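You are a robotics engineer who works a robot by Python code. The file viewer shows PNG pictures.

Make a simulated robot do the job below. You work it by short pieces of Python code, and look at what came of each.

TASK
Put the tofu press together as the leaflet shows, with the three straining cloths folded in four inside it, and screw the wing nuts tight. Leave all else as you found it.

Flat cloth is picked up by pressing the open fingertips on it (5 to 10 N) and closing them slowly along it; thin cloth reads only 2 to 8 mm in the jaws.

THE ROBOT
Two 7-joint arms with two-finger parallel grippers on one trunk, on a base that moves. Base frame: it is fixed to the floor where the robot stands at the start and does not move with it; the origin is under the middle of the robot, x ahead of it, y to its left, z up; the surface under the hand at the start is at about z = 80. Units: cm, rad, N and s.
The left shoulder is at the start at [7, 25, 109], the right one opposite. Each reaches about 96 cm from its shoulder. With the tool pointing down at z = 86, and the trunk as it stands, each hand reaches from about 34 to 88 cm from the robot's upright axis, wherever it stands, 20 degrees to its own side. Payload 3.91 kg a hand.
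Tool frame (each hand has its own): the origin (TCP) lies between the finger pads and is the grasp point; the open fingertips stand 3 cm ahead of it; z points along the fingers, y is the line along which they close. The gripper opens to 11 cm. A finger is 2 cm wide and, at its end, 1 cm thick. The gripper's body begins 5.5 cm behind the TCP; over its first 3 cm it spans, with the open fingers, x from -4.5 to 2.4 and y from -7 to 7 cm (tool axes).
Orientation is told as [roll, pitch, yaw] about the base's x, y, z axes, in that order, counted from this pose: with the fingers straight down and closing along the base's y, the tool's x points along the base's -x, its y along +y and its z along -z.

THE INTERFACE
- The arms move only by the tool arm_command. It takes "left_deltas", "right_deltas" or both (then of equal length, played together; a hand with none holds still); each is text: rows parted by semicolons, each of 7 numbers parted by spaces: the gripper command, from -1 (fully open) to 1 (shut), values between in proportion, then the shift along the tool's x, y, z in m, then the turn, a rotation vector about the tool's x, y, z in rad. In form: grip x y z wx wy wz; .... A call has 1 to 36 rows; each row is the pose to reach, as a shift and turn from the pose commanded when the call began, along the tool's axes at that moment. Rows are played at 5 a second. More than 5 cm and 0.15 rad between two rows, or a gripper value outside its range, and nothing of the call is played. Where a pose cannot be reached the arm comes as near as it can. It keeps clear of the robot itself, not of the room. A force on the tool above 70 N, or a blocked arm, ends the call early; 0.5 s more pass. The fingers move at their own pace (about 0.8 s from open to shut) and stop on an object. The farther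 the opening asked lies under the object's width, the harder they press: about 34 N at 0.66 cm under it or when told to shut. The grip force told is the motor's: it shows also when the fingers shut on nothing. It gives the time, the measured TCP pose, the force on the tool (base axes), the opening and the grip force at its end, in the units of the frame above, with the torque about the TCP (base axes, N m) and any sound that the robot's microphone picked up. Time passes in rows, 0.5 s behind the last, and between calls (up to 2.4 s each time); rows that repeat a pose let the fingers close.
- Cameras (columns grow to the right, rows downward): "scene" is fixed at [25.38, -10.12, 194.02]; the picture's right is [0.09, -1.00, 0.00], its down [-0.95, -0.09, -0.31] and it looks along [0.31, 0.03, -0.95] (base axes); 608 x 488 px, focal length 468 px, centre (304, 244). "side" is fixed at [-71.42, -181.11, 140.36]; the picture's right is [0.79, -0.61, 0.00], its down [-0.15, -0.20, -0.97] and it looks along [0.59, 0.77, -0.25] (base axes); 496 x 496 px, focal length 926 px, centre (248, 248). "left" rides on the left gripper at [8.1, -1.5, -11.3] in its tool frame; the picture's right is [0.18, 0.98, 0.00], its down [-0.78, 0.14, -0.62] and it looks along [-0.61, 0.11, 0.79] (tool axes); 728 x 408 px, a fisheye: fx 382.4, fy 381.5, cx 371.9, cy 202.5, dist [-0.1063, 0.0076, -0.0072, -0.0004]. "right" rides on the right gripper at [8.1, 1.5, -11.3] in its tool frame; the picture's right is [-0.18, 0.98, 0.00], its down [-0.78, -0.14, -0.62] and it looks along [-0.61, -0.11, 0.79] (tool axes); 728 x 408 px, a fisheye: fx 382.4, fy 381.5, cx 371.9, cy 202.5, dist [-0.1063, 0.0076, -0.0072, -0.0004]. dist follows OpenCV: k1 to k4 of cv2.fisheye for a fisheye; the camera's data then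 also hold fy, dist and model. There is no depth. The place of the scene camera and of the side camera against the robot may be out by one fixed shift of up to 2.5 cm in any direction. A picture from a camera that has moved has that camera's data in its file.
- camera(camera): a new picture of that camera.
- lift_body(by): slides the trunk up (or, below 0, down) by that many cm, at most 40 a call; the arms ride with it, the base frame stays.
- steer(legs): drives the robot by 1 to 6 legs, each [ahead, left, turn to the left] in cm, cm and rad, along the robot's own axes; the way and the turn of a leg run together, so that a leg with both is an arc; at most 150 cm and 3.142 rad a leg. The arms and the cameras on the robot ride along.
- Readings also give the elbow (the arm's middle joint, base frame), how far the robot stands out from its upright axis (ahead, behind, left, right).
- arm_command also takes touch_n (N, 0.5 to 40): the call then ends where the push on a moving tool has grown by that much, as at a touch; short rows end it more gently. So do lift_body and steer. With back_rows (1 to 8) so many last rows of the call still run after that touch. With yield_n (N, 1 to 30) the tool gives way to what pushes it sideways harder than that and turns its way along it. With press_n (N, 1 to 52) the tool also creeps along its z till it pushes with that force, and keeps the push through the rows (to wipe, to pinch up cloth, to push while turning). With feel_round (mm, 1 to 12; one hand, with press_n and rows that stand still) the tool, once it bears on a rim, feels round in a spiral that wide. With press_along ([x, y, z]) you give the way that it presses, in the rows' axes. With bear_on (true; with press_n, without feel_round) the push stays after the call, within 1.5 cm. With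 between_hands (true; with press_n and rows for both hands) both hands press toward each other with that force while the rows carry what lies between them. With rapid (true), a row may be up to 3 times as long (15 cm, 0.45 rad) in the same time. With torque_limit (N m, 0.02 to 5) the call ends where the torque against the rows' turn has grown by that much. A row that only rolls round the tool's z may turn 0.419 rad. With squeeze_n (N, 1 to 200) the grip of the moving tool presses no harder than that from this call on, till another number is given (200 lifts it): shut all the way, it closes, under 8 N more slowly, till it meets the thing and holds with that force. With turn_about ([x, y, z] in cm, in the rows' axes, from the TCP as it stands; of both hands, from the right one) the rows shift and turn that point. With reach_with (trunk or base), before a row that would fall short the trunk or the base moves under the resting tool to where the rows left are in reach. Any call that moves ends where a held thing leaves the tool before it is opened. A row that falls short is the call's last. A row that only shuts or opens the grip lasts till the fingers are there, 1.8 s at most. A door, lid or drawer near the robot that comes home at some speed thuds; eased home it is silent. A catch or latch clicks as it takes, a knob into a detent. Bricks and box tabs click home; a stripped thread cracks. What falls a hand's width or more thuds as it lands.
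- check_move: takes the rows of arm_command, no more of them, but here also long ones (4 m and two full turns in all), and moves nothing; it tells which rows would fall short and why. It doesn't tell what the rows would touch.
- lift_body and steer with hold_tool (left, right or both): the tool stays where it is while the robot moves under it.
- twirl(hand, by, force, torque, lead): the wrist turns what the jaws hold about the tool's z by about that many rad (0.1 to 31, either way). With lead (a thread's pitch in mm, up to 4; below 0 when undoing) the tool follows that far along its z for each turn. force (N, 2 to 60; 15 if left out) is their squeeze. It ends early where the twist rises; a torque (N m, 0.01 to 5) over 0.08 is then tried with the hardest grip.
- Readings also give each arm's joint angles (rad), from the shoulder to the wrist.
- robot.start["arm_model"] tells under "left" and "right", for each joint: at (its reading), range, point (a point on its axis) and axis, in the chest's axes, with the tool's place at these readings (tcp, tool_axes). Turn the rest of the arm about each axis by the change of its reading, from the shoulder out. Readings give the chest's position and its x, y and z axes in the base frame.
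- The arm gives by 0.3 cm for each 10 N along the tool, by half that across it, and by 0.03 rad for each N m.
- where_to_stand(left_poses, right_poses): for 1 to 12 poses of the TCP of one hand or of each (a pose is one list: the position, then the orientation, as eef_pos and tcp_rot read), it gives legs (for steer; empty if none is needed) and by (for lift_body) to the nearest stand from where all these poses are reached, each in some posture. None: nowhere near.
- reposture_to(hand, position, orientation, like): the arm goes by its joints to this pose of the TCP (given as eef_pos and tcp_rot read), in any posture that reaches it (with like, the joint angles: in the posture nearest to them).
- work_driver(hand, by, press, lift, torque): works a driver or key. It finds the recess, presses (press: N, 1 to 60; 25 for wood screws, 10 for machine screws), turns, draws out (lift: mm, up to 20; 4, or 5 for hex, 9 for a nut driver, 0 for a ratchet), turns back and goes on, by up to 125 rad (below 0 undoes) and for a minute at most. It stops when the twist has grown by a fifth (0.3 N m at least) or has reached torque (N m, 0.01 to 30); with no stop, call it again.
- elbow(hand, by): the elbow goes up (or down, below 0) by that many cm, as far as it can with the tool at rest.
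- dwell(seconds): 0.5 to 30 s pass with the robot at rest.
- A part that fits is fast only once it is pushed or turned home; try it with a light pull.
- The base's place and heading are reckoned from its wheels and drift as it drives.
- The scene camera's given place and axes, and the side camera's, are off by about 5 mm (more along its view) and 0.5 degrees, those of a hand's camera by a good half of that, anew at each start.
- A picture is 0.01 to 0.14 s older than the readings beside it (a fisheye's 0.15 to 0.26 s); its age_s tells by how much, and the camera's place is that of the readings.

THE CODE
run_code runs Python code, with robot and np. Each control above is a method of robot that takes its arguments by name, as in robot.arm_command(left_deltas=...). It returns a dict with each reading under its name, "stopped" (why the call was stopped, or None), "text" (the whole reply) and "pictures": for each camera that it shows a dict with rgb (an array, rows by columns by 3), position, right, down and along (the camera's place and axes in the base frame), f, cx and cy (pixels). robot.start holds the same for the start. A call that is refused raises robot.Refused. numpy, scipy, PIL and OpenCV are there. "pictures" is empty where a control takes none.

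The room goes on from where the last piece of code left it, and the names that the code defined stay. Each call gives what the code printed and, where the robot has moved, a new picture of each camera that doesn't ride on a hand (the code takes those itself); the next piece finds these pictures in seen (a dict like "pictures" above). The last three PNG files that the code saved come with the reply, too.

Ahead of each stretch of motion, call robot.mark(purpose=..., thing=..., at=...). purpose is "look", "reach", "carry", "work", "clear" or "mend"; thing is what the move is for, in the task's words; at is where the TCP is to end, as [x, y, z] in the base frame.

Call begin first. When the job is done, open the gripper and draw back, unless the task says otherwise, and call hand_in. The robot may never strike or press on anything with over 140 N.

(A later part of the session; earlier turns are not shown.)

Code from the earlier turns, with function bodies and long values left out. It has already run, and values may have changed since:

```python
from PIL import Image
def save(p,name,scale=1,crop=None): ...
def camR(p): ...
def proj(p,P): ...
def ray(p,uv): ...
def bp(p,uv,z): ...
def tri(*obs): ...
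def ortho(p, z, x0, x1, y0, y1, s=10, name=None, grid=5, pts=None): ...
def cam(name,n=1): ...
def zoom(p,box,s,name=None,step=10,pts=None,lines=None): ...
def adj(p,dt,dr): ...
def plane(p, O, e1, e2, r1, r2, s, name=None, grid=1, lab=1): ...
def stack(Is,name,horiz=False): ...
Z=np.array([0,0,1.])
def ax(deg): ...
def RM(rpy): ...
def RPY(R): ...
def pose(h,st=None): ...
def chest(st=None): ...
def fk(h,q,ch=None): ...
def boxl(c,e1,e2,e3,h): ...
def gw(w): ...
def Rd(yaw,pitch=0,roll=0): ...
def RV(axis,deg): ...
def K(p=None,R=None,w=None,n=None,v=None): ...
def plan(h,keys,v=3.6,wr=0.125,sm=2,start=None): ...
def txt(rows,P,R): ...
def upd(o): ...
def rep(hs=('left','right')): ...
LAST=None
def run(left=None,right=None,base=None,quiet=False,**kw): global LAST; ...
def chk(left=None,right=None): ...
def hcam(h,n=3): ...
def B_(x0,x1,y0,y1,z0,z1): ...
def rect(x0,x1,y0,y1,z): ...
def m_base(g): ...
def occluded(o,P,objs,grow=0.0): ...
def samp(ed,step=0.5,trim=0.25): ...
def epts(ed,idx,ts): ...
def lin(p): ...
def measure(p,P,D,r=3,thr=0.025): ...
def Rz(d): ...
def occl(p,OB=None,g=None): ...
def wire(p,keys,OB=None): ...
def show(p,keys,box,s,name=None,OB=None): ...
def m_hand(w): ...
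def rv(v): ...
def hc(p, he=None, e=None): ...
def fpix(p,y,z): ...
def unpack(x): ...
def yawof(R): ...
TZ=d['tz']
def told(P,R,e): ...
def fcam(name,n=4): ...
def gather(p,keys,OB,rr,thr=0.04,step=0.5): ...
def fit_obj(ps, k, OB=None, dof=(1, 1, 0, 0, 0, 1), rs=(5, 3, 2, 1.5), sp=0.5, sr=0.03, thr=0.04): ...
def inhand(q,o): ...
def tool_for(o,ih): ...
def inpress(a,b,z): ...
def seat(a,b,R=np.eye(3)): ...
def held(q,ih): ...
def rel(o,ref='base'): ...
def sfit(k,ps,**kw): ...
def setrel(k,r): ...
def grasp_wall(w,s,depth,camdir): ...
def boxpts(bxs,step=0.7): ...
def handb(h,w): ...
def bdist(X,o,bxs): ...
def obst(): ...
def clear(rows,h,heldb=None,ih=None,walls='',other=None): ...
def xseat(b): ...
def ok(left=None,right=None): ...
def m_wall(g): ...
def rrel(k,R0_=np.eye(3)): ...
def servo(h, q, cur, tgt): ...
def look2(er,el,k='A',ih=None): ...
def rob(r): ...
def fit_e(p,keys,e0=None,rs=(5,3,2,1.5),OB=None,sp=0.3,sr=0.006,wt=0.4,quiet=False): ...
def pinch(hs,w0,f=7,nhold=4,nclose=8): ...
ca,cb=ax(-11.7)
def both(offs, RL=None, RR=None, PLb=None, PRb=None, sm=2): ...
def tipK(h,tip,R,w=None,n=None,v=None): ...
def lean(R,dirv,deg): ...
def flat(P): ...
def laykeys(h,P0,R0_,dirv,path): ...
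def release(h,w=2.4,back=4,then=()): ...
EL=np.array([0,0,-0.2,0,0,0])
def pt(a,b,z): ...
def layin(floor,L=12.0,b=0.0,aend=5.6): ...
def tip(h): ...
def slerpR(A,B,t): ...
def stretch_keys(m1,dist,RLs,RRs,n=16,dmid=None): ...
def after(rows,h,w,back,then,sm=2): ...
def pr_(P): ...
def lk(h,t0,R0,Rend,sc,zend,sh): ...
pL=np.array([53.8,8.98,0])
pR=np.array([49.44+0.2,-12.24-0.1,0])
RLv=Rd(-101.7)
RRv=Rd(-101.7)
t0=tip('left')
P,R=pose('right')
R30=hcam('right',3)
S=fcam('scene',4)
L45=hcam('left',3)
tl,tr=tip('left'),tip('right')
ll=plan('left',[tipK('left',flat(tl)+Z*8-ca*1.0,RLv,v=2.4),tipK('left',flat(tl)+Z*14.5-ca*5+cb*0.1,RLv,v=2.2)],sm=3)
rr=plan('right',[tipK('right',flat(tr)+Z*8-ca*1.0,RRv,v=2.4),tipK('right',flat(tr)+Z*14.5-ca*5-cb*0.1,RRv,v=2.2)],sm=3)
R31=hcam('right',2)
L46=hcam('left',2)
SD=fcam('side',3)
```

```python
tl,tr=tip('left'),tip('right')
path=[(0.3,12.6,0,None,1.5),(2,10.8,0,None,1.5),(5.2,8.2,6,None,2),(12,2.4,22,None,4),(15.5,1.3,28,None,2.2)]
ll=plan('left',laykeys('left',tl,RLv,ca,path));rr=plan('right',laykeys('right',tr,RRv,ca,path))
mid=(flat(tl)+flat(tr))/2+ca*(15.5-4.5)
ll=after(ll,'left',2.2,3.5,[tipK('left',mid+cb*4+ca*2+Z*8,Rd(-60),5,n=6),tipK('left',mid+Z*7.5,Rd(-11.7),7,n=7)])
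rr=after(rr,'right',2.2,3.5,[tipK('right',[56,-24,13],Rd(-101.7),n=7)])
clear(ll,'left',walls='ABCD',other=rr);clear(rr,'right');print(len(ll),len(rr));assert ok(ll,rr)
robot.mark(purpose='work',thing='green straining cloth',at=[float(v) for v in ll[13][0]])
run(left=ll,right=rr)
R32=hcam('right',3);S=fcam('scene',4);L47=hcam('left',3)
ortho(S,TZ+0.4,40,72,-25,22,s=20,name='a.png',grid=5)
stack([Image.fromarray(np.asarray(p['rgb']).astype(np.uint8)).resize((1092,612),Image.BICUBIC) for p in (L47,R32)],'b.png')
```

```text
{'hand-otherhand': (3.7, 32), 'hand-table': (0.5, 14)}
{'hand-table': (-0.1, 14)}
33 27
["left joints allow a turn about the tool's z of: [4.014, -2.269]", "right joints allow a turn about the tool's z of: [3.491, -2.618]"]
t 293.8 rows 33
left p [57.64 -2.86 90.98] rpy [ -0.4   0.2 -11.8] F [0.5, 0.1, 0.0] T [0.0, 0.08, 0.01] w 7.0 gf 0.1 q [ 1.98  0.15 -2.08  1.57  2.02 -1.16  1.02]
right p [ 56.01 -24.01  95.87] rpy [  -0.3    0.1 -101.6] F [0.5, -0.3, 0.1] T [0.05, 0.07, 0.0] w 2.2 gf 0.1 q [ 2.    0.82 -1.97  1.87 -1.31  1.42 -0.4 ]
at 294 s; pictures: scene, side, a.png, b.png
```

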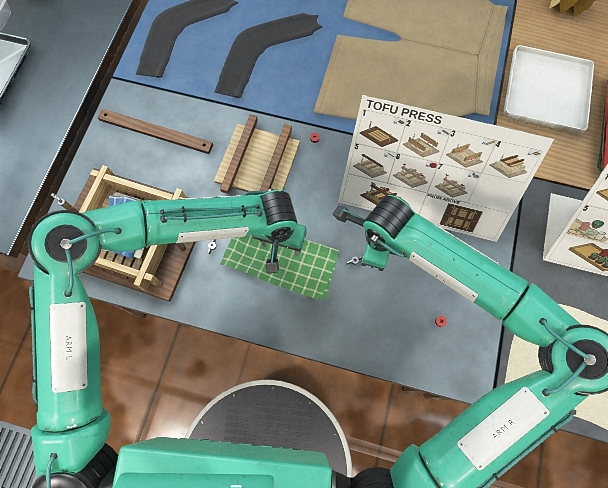

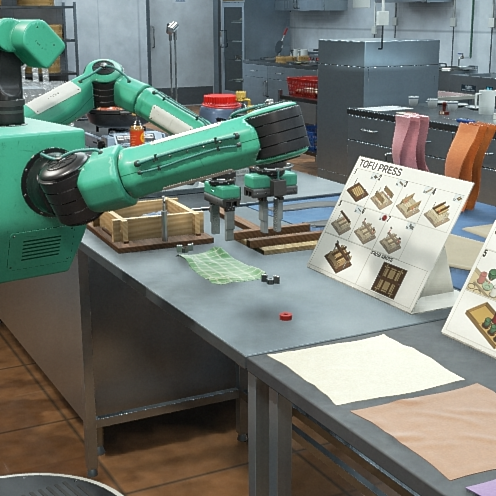

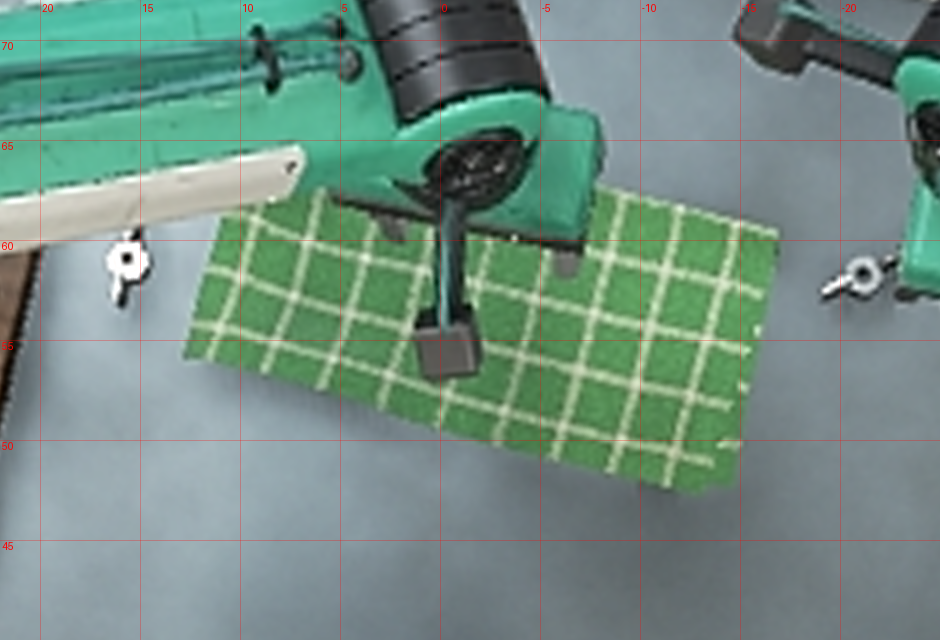

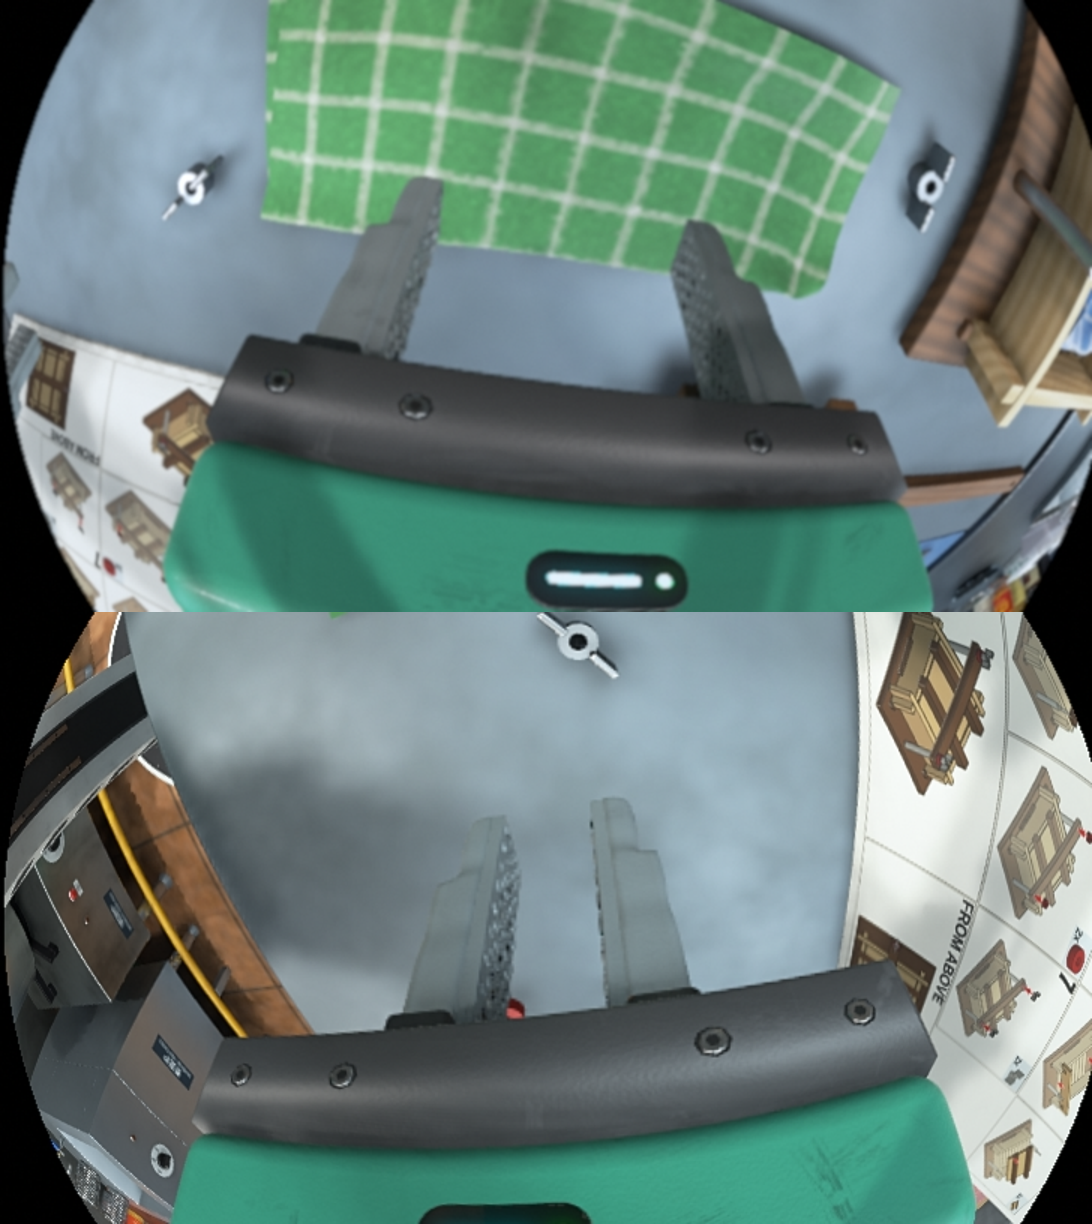

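```python
l47=hc(L47,None,EL);SD=fcam('side',6)
ortho(l47,TZ+0.4,44,70,-20,16,s=30,name='a.png',grid=2)
zoom(SD,(170,235,285,295),10,'b.png',10)
zoom(S,(210,225,345,305),8,'c.png',10)
```

```text
at 294 s; pictures: a.png, b.png, c.png
```

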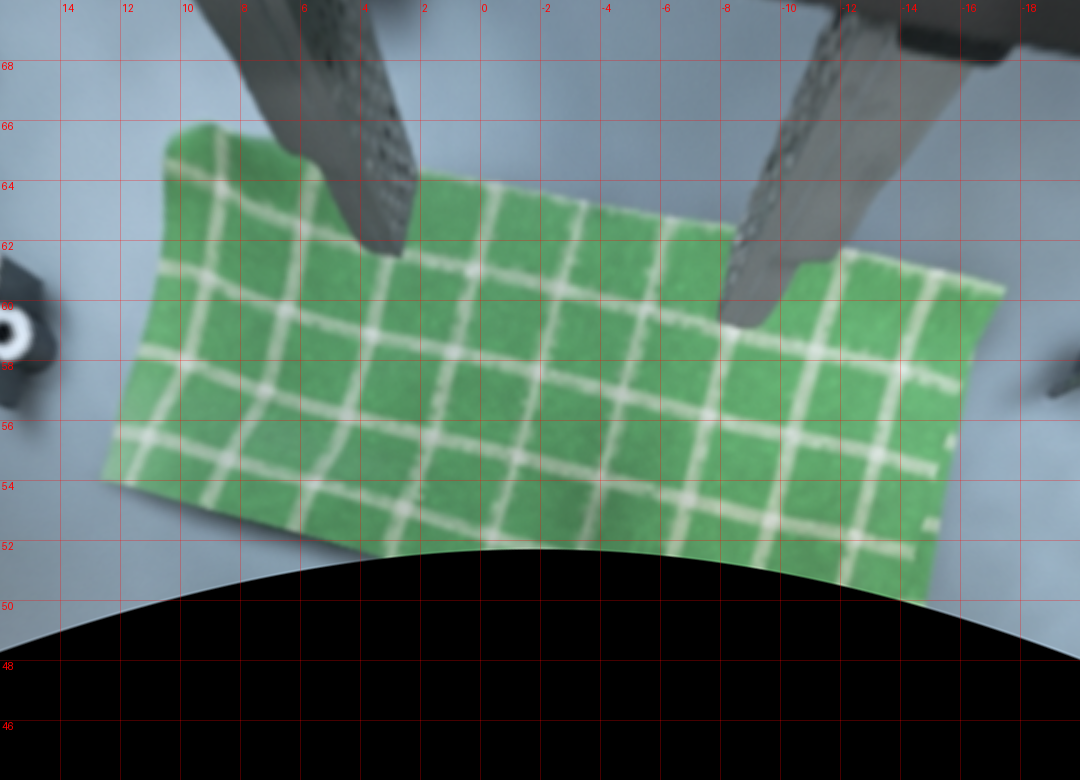

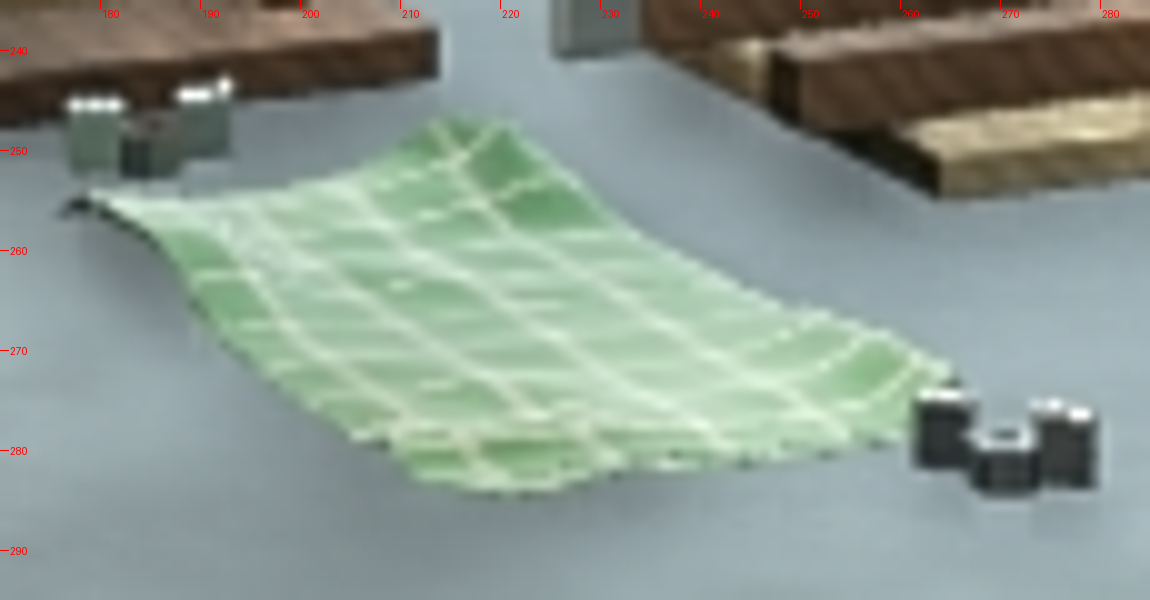

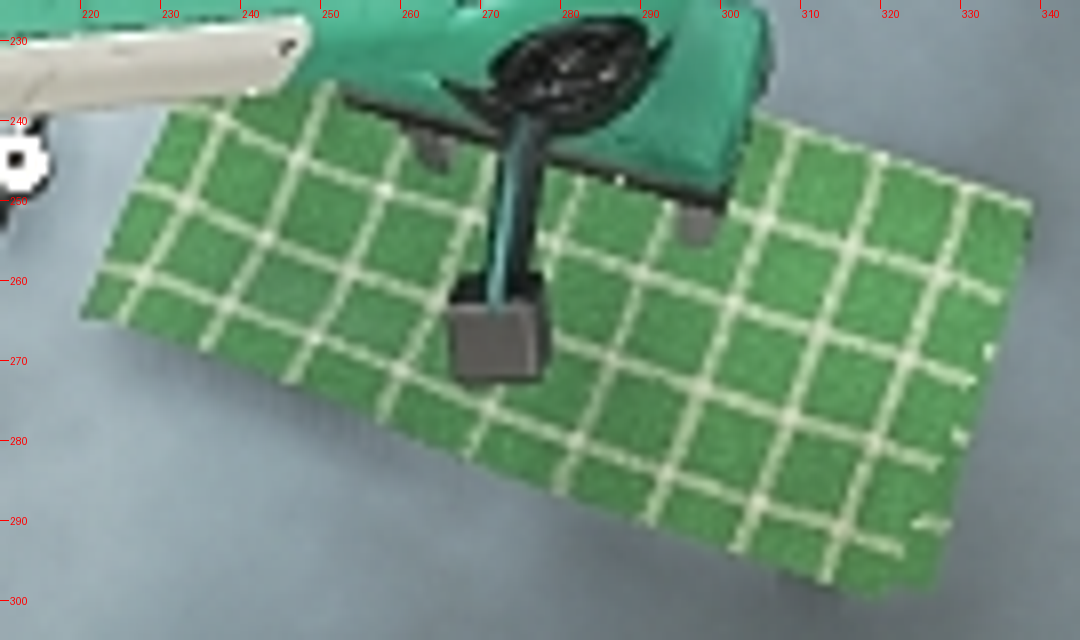

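```python
RF=Rd(-13)
ll=plan('left',[tipK('left',[56.9,-2.4,1.1],RF,7,v=2.2)])
assert ok(ll)
robot.mark(purpose='reach',thing='green straining cloth',at=[float(v) for v in ll[-1][0]])
run(left=ll,quiet=True)
pinch(['left'],7.0,9,4,10)
L48=hcam('left',3)
Image.fromarray(np.asarray(L48['rgb']).astype(np.uint8)).resize((1456,816),Image.BICUBIC).save('a.png');print(tip('left'))
```

```text
["left joints allow a turn about the tool's z of: [4.014, -2.269]"]
t 305.0 rows 16
left p [56.95 -2.38 83.43] rpy [  0.2  -0.3 -12.9] F [-0.8, 0.7, 9.1] T [0.05, 0.1, 0.0] w 0.76 gf 3.6 q [ 1.89  0.12 -2.16  1.59  1.92 -1.04  1.05]
[56.97 -2.37 -0.05]
at 305 s; pictures: scene, side, a.png
```

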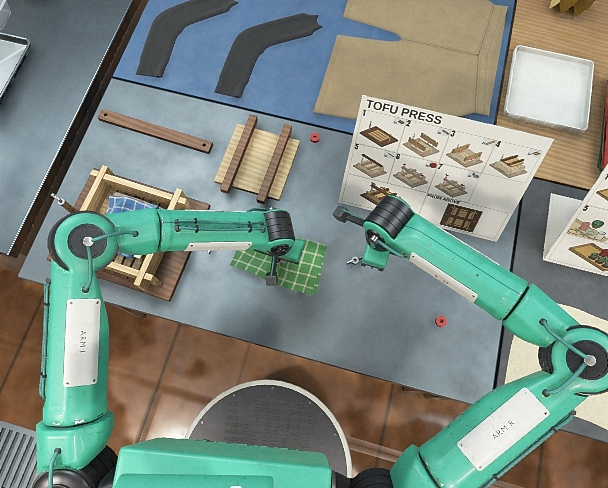

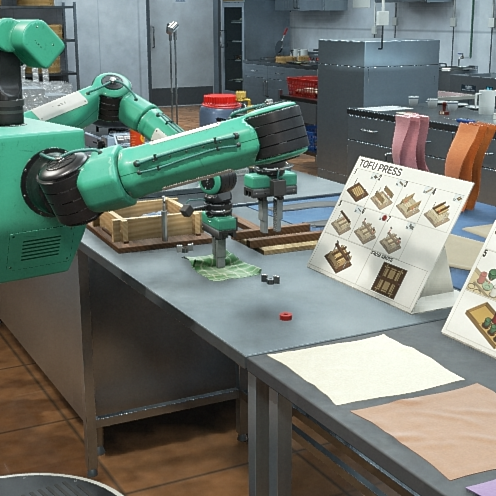

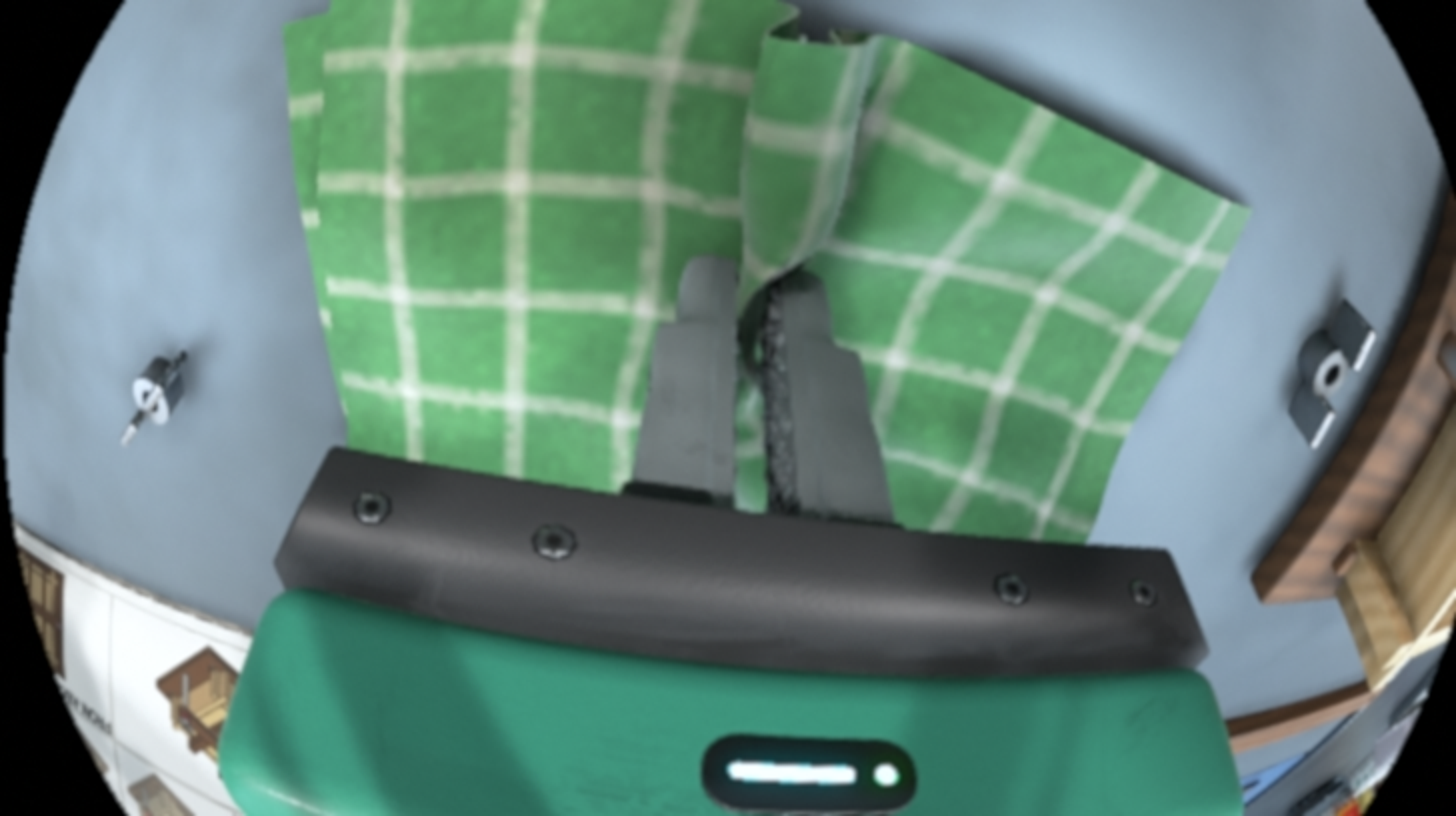

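```python
print(LAST['text'])
o=robot.camera(camera='left');print(o['text'])
L49=hcam('left',3)
Image.fromarray(np.asarray(L49['rgb']).astype(np.uint8)).resize((1456,816),Image.BICUBIC).save('a.png')
```

```text
time: 305.0
left_eef_pos: [56.95, -2.38, 83.43]
left_tcp_rot: [0.003, -0.005, -0.225]
left_force: [-0.8, 0.7, 9.1]
left_mean force: [-0.06, 0.14, 8.21]
left_torque: [0.05, 0.1, 0.0]
left_width: 0.76
left_grip_force: 3.6
left_joint angles: [1.894, 0.119, -2.161, 1.587, 1.923, -1.044, 1.054]
left_elbow: [45.21, 28.11, 120.61]
right_eef_pos: [55.95, -24.02, 95.88]
right_tcp_rot: [-0.004, 0.002, -1.773]
right_force: [0.4, 0.1, 0.3]
right_mean force: [0.46, -0.09, 0.18]
right_torque: [-0.01, 0.05, 0.0]
right_width: 2.2
right_grip_force: 0.1
right_joint angles: [2.002, 0.822, -1.97, 1.869, -1.312, 1.417, -0.4]
right_elbow: [33.29, -52.98, 120.22]
left joints allow a turn about the tool's z of: [4.014, -2.269]
trunk travel left (down, up): [-52.4, 41.6]
robot x, y, heading: [-0.2, 0.27, -0.002]
stands out: [62.0, 29.0, 36.0, 61.0]
chest position: [0.38, -0.12, 108.97]
chest axes: [[1.0, 0.0, -0.0034], [0.0, 1.0, 0.001], [0.0034, -0.001, 1.0]]
taken
at 305 s; pictures: a.png
```

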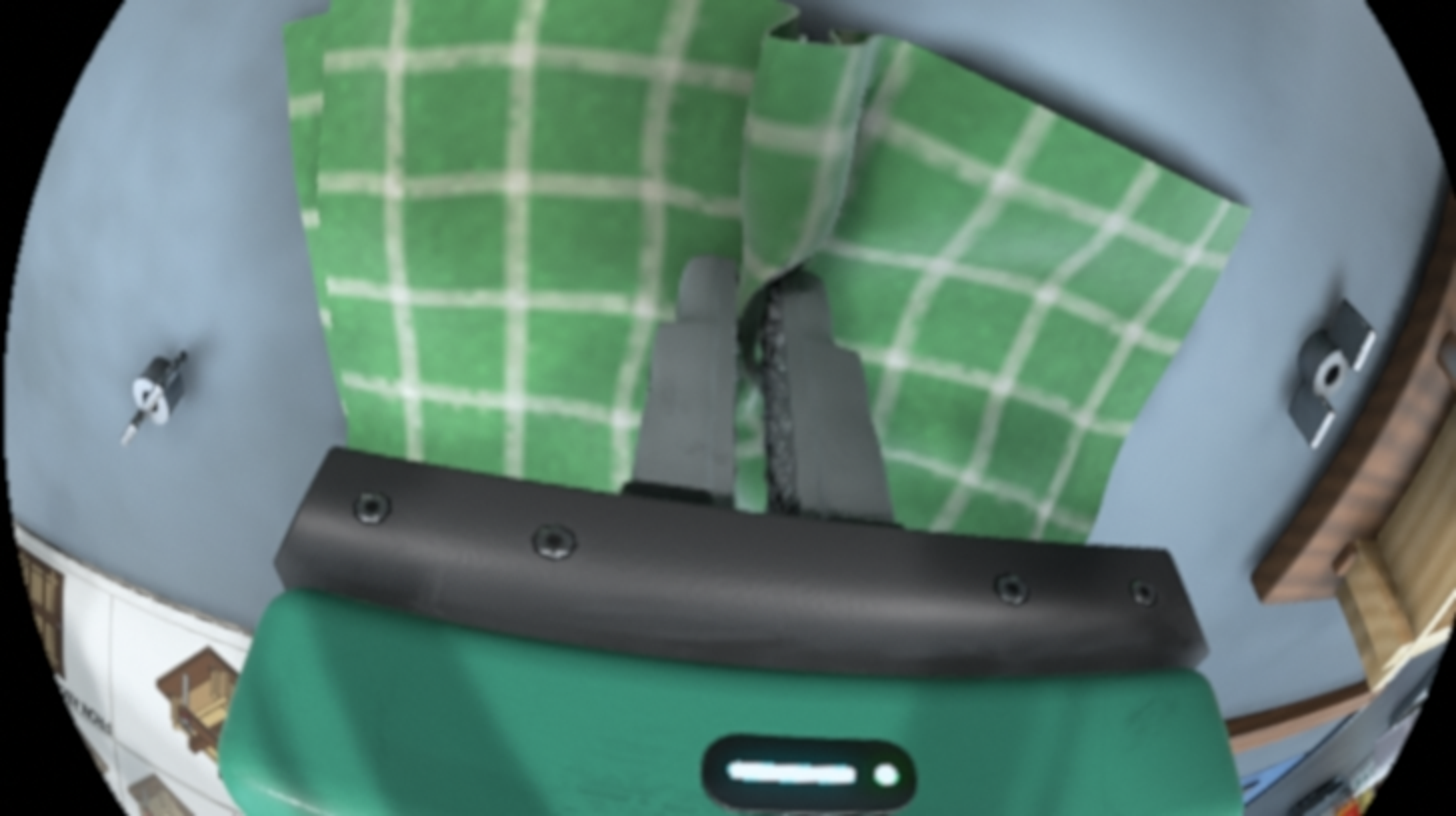

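```python
P,R=pose('left')
robot.mark(purpose='reach',thing='green straining cloth',at=[float(v) for v in P])
run(left=[(P,R,1.0)]*2)
L49=hcam('left',3)
Image.fromarray(np.asarray(L49['rgb']).astype(np.uint8)).resize((1456,816),Image.BICUBIC).save('a.png')
```

```text
["left joints allow a turn about the tool's z of: [4.014, -2.269]"]
t 305.5 rows 2
left p [56.95 -2.38 83.43] rpy [  0.2  -0.3 -12.9] F [-0.8, 0.8, 8.9] T [0.05, 0.12, 0.01] w 0.76 gf 3.9 q [ 1.89  0.12 -2.16  1.59  1.92 -1.04  1.05]
at 306 s; pictures: scene, side, a.png
```

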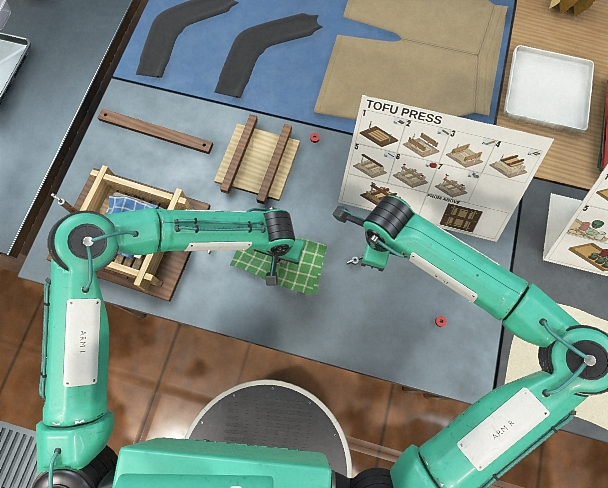

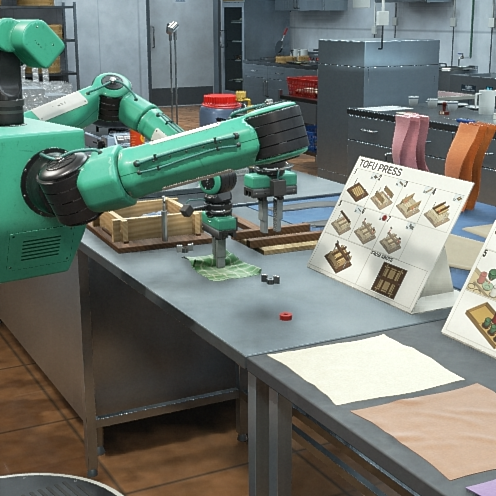

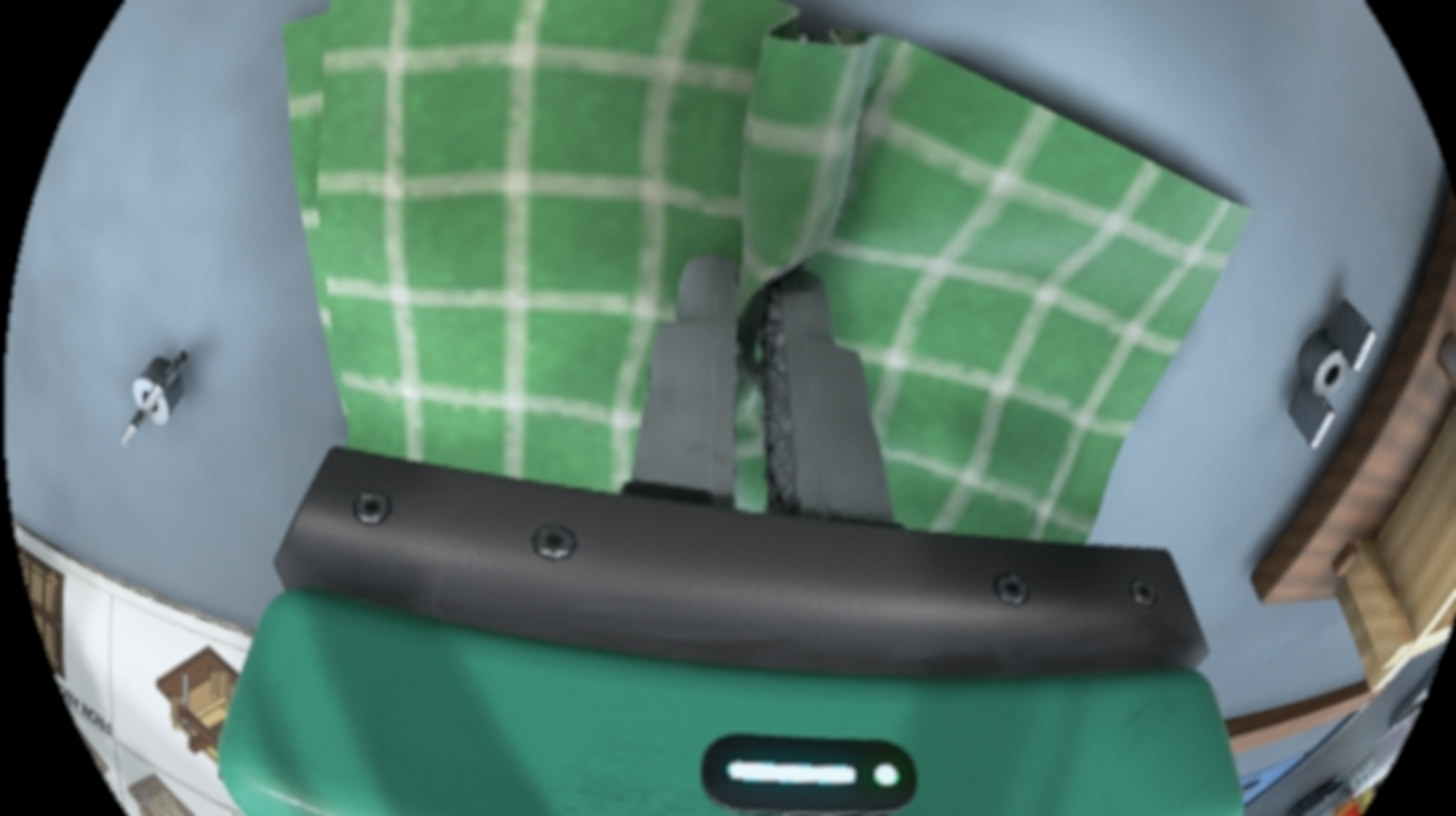

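```python
print([(n,globals()[n]['w']) for n in ['L20','L21','L22','L23','L24','L31','L32','L33','L34','L35']])
P,R=pose('left')
Pc=P-Z*0.15
robot.mark(purpose='mend',thing='green straining cloth',at=[float(v) for v in P])
run(left=[(P,R,gw(1.5))]*1+[(P,R,1.0)]*3,press_n=9)
L49=hcam('left',3)
Image.fromarray(np.asarray(L49['rgb']).astype(np.uint8)).resize((1456,816),Image.BICUBIC).save('a.png')
```

```text
[('L20', 1.37), ('L21', 1.37), ('L22', 5.08), ('L23', 0.2), ('L24', 5.89), ('L31', 0.22), ('L32', 7.11), ('L33', 0.25), ('L34', 0.25), ('L35', 0.25)]
["left joints allow a turn about the tool's z of: [4.014, -2.269]"]
t 311.5 rows 4
left p [56.95 -2.39 83.43] rpy [  0.1  -0.3 -12.9] F [-0.8, 0.8, 9.0] T [0.02, 0.09, 0.01] w 0.59 gf 4.1 q [ 1.89  0.12 -2.16  1.59  1.92 -1.04  1.05]
at 312 s; pictures: scene, side, a.png
```

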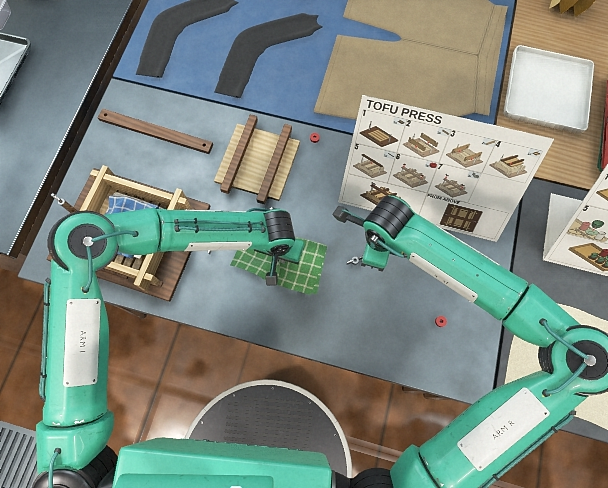

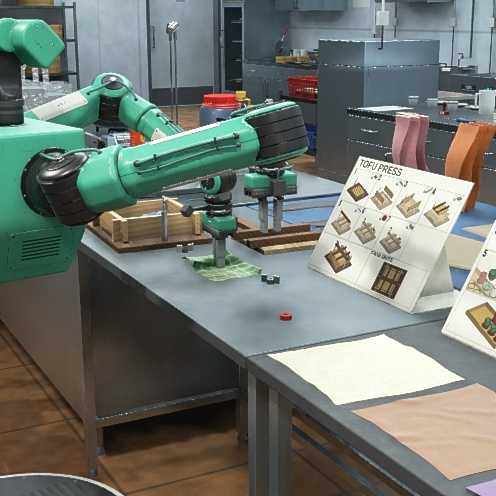

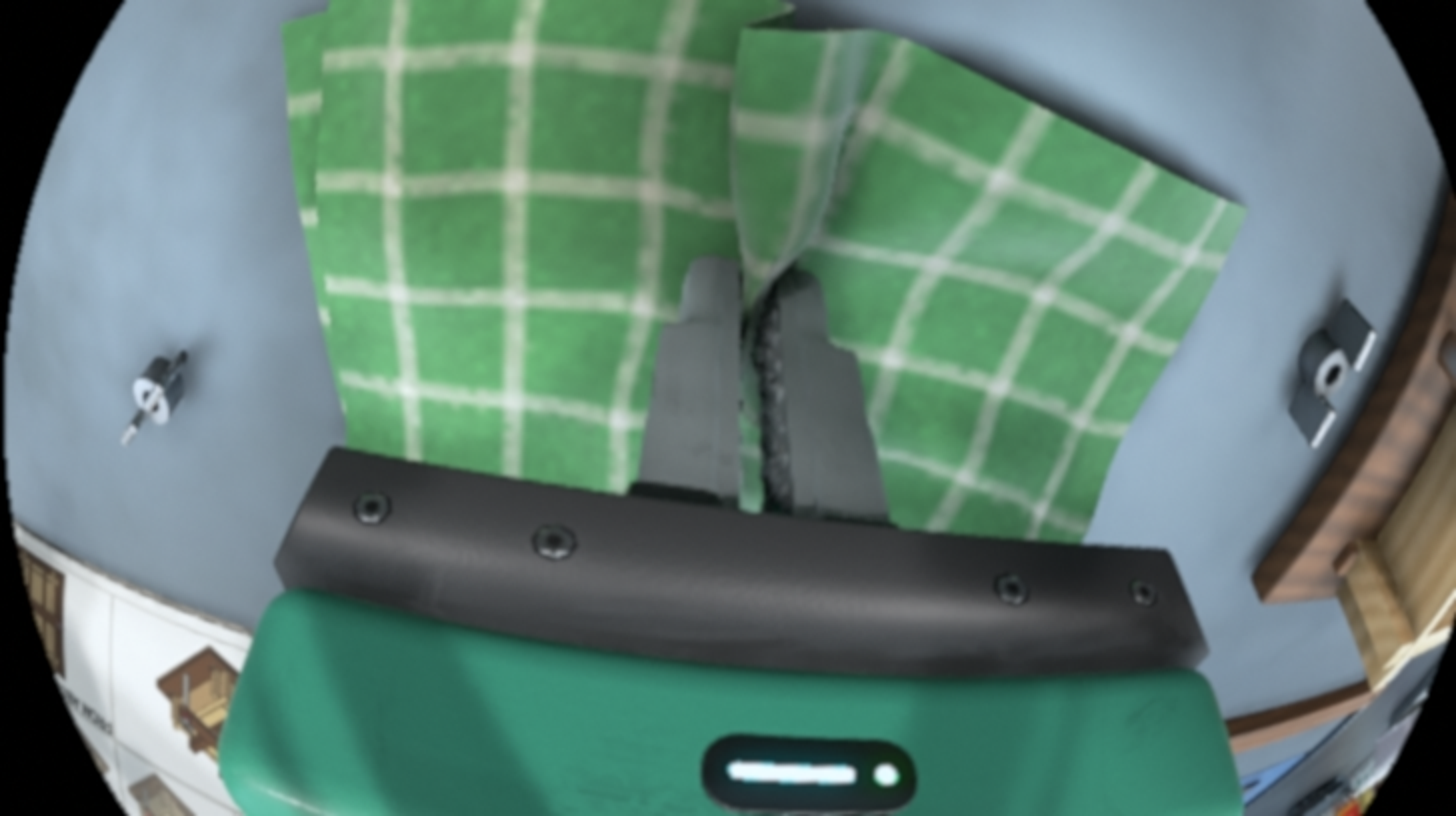

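```python
P,R=pose('left')
o=run(left=[(P,R,1.0)]*2,squeeze_n=200)
print(o['text'])
```

```text
["left joints allow a turn about the tool's z of: [4.014, -2.269]"]
t 312.0 rows 2
left p [56.95 -2.39 83.43] rpy [  0.1  -0.3 -12.9] F [-0.6, 0.8, 8.8] T [0.02, 0.11, 0.0] w 0.59 gf 4.6 q [ 1.89  0.12 -2.16  1.59  1.92 -1.04  1.05]
time: 312.0
left_eef_pos: [56.95, -2.39, 83.43]
left_tcp_rot: [0.002, -0.005, -0.225]
left_force: [-0.6, 0.8, 8.8]
left_mean force: [-0.6, 0.65, 8.85]
left_torque: [0.02, 0.11, 0.0]
left_width: 0.59
left_grip_force: 4.6
left_joint angles: [1.892, 0.119, -2.159, 1.588, 1.922, -1.044, 1.054]
left_elbow: [45.21, 28.11, 120.61]
right_eef_pos: [55.95, -24.02, 95.88]
right_tcp_rot: [-0.004, 0.002, -1.773]
right_force: [0.6, -0.1, 0.3]
right_mean force: [0.44, -0.06, 0.22]
right_torque: [0.03, 0.08, 0.0]
right_width: 2.2
right_grip_force: 0.1
right_joint angles: [2.002, 0.822, -1.97, 1.869, -1.312, 1.417, -0.4]
right_elbow: [33.29, -52.98, 120.22]
left joints allow a turn about the tool's z of: [4.014, -2.269]
trunk travel left (down, up): [-52.4, 41.6]
robot x, y, heading: [-0.2, 0.27, -0.002]
stands out: [62.0, 29.0, 36.0, 61.0]
chest position: [0.39, -0.12, 108.97]
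chest axes: [[1.0, 0.0, -0.0034], [0.0, 1.0, 0.001], [0.0034, -0.001, 1.0]]
at 312 s; pictures: scene, side
```

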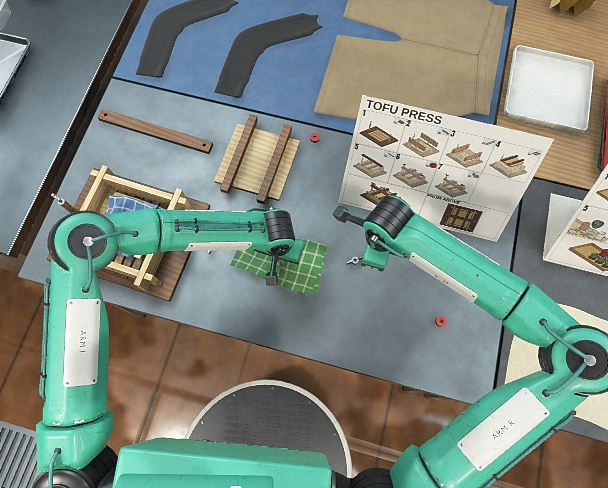

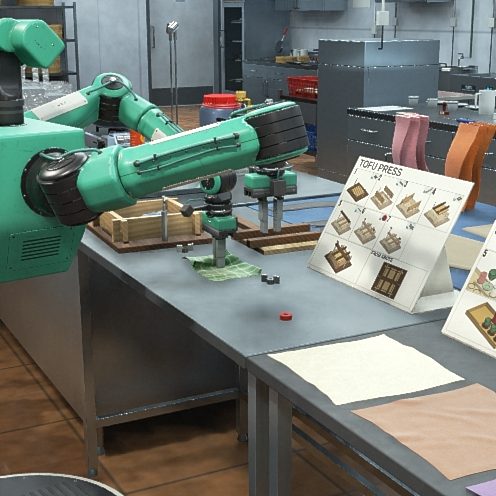

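```python
P,R=pose('left')
robot.mark(purpose='work',thing='green straining cloth',at=[float(v) for v in P+Z*0.4])
o=run(left=[(P+Z*0.15,R,1.0),(P+Z*0.3,R,1.0),(P+Z*0.4,R,1.0)])
L49=hcam('left',3)
Image.fromarray(np.asarray(L49['rgb']).astype(np.uint8)).resize((1456,816),Image.BICUBIC).save('a.png')
```

```text
["left joints allow a turn about the tool's z of: [4.014, -2.269]"]
t 313.0 rows 3
left p [56.93 -2.36 83.45] rpy [  0.2  -0.3 -12.9] F [0.3, 0.3, 2.7] T [0.04, 0.03, 0.01] w 0.23 gf 34.2 q [ 1.89  0.12 -2.16  1.59  1.92 -1.04  1.06]
at 313 s; pictures: scene, side, a.png
```

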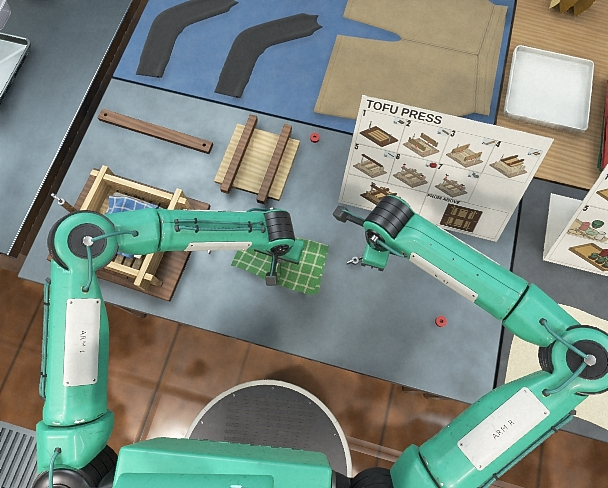

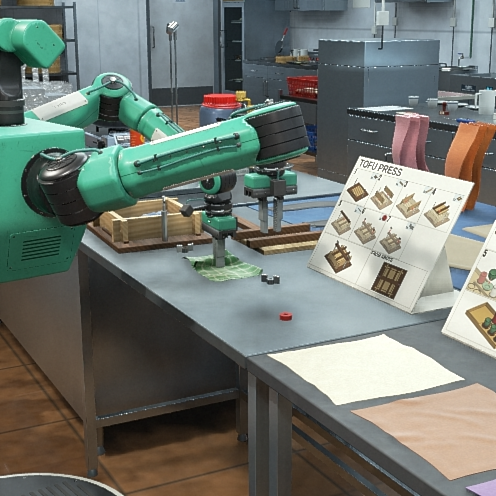

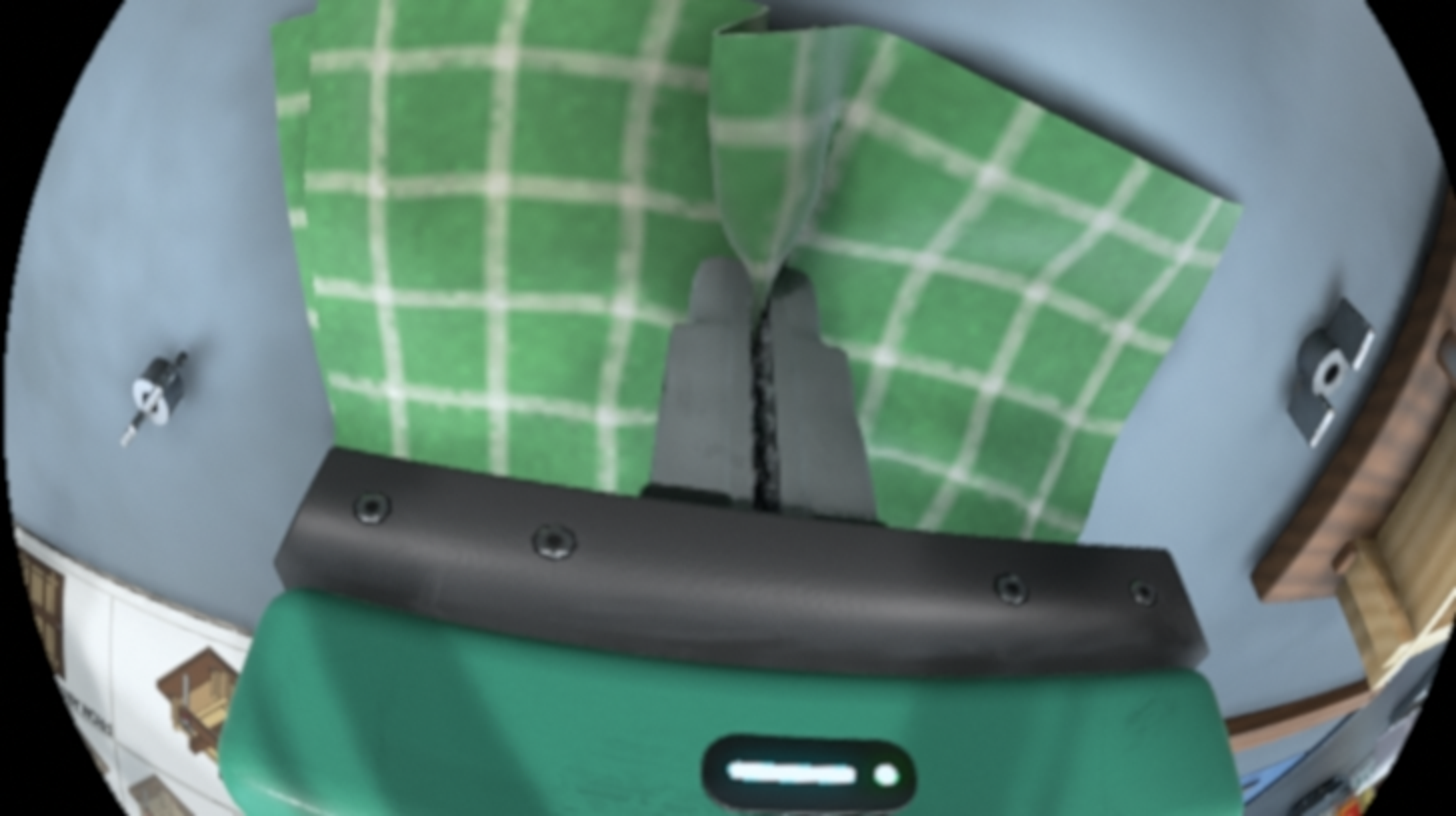

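```python
ll=plan('left',[tipK('left',[56.9,-2.4,9],RF,v=2.2),tipK('left',[56.5,-1.8,17],Rd(-16),v=2.6)],sm=3)
assert ok(ll)
robot.mark(purpose='carry',thing='green straining cloth',at=[float(v) for v in ll[-1][0]])
run(left=ll)
```

```text
["left joints allow a turn about the tool's z of: [4.014, -2.443]"]
t 315.6 rows 11
left p [ 56.51  -1.84 100.45] rpy [  0.1   0.2 -15.7] F [0.3, -0.3, 0.1] T [0.05, 0.06, 0.02] w 0.23 gf 33.8 q [ 2.11  0.2  -1.99  1.59  2.11 -1.3   0.93]
at 316 s; pictures: scene, side
```

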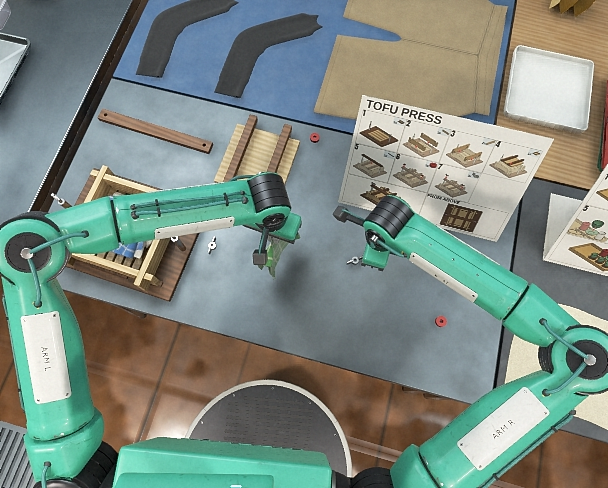

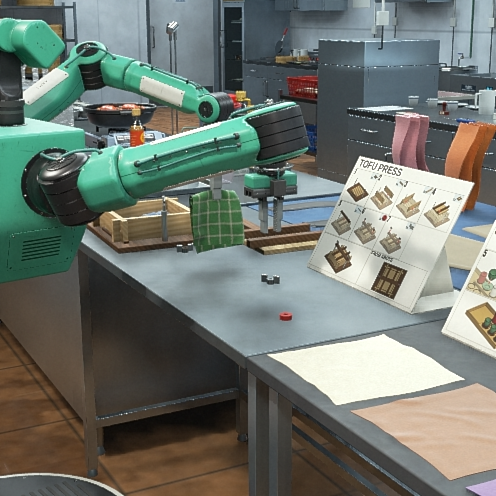

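```python
L50=hcam('left',3);SD=fcam('side',5);R33=hcam('right',3)
Image.fromarray(np.asarray(L50['rgb']).astype(np.uint8)).resize((1456,816),Image.BICUBIC).save('a.png')
zoom(SD,(170,180,285,295),8,'b.png',10)
```

```text
at 316 s; pictures: a.png, b.png
```

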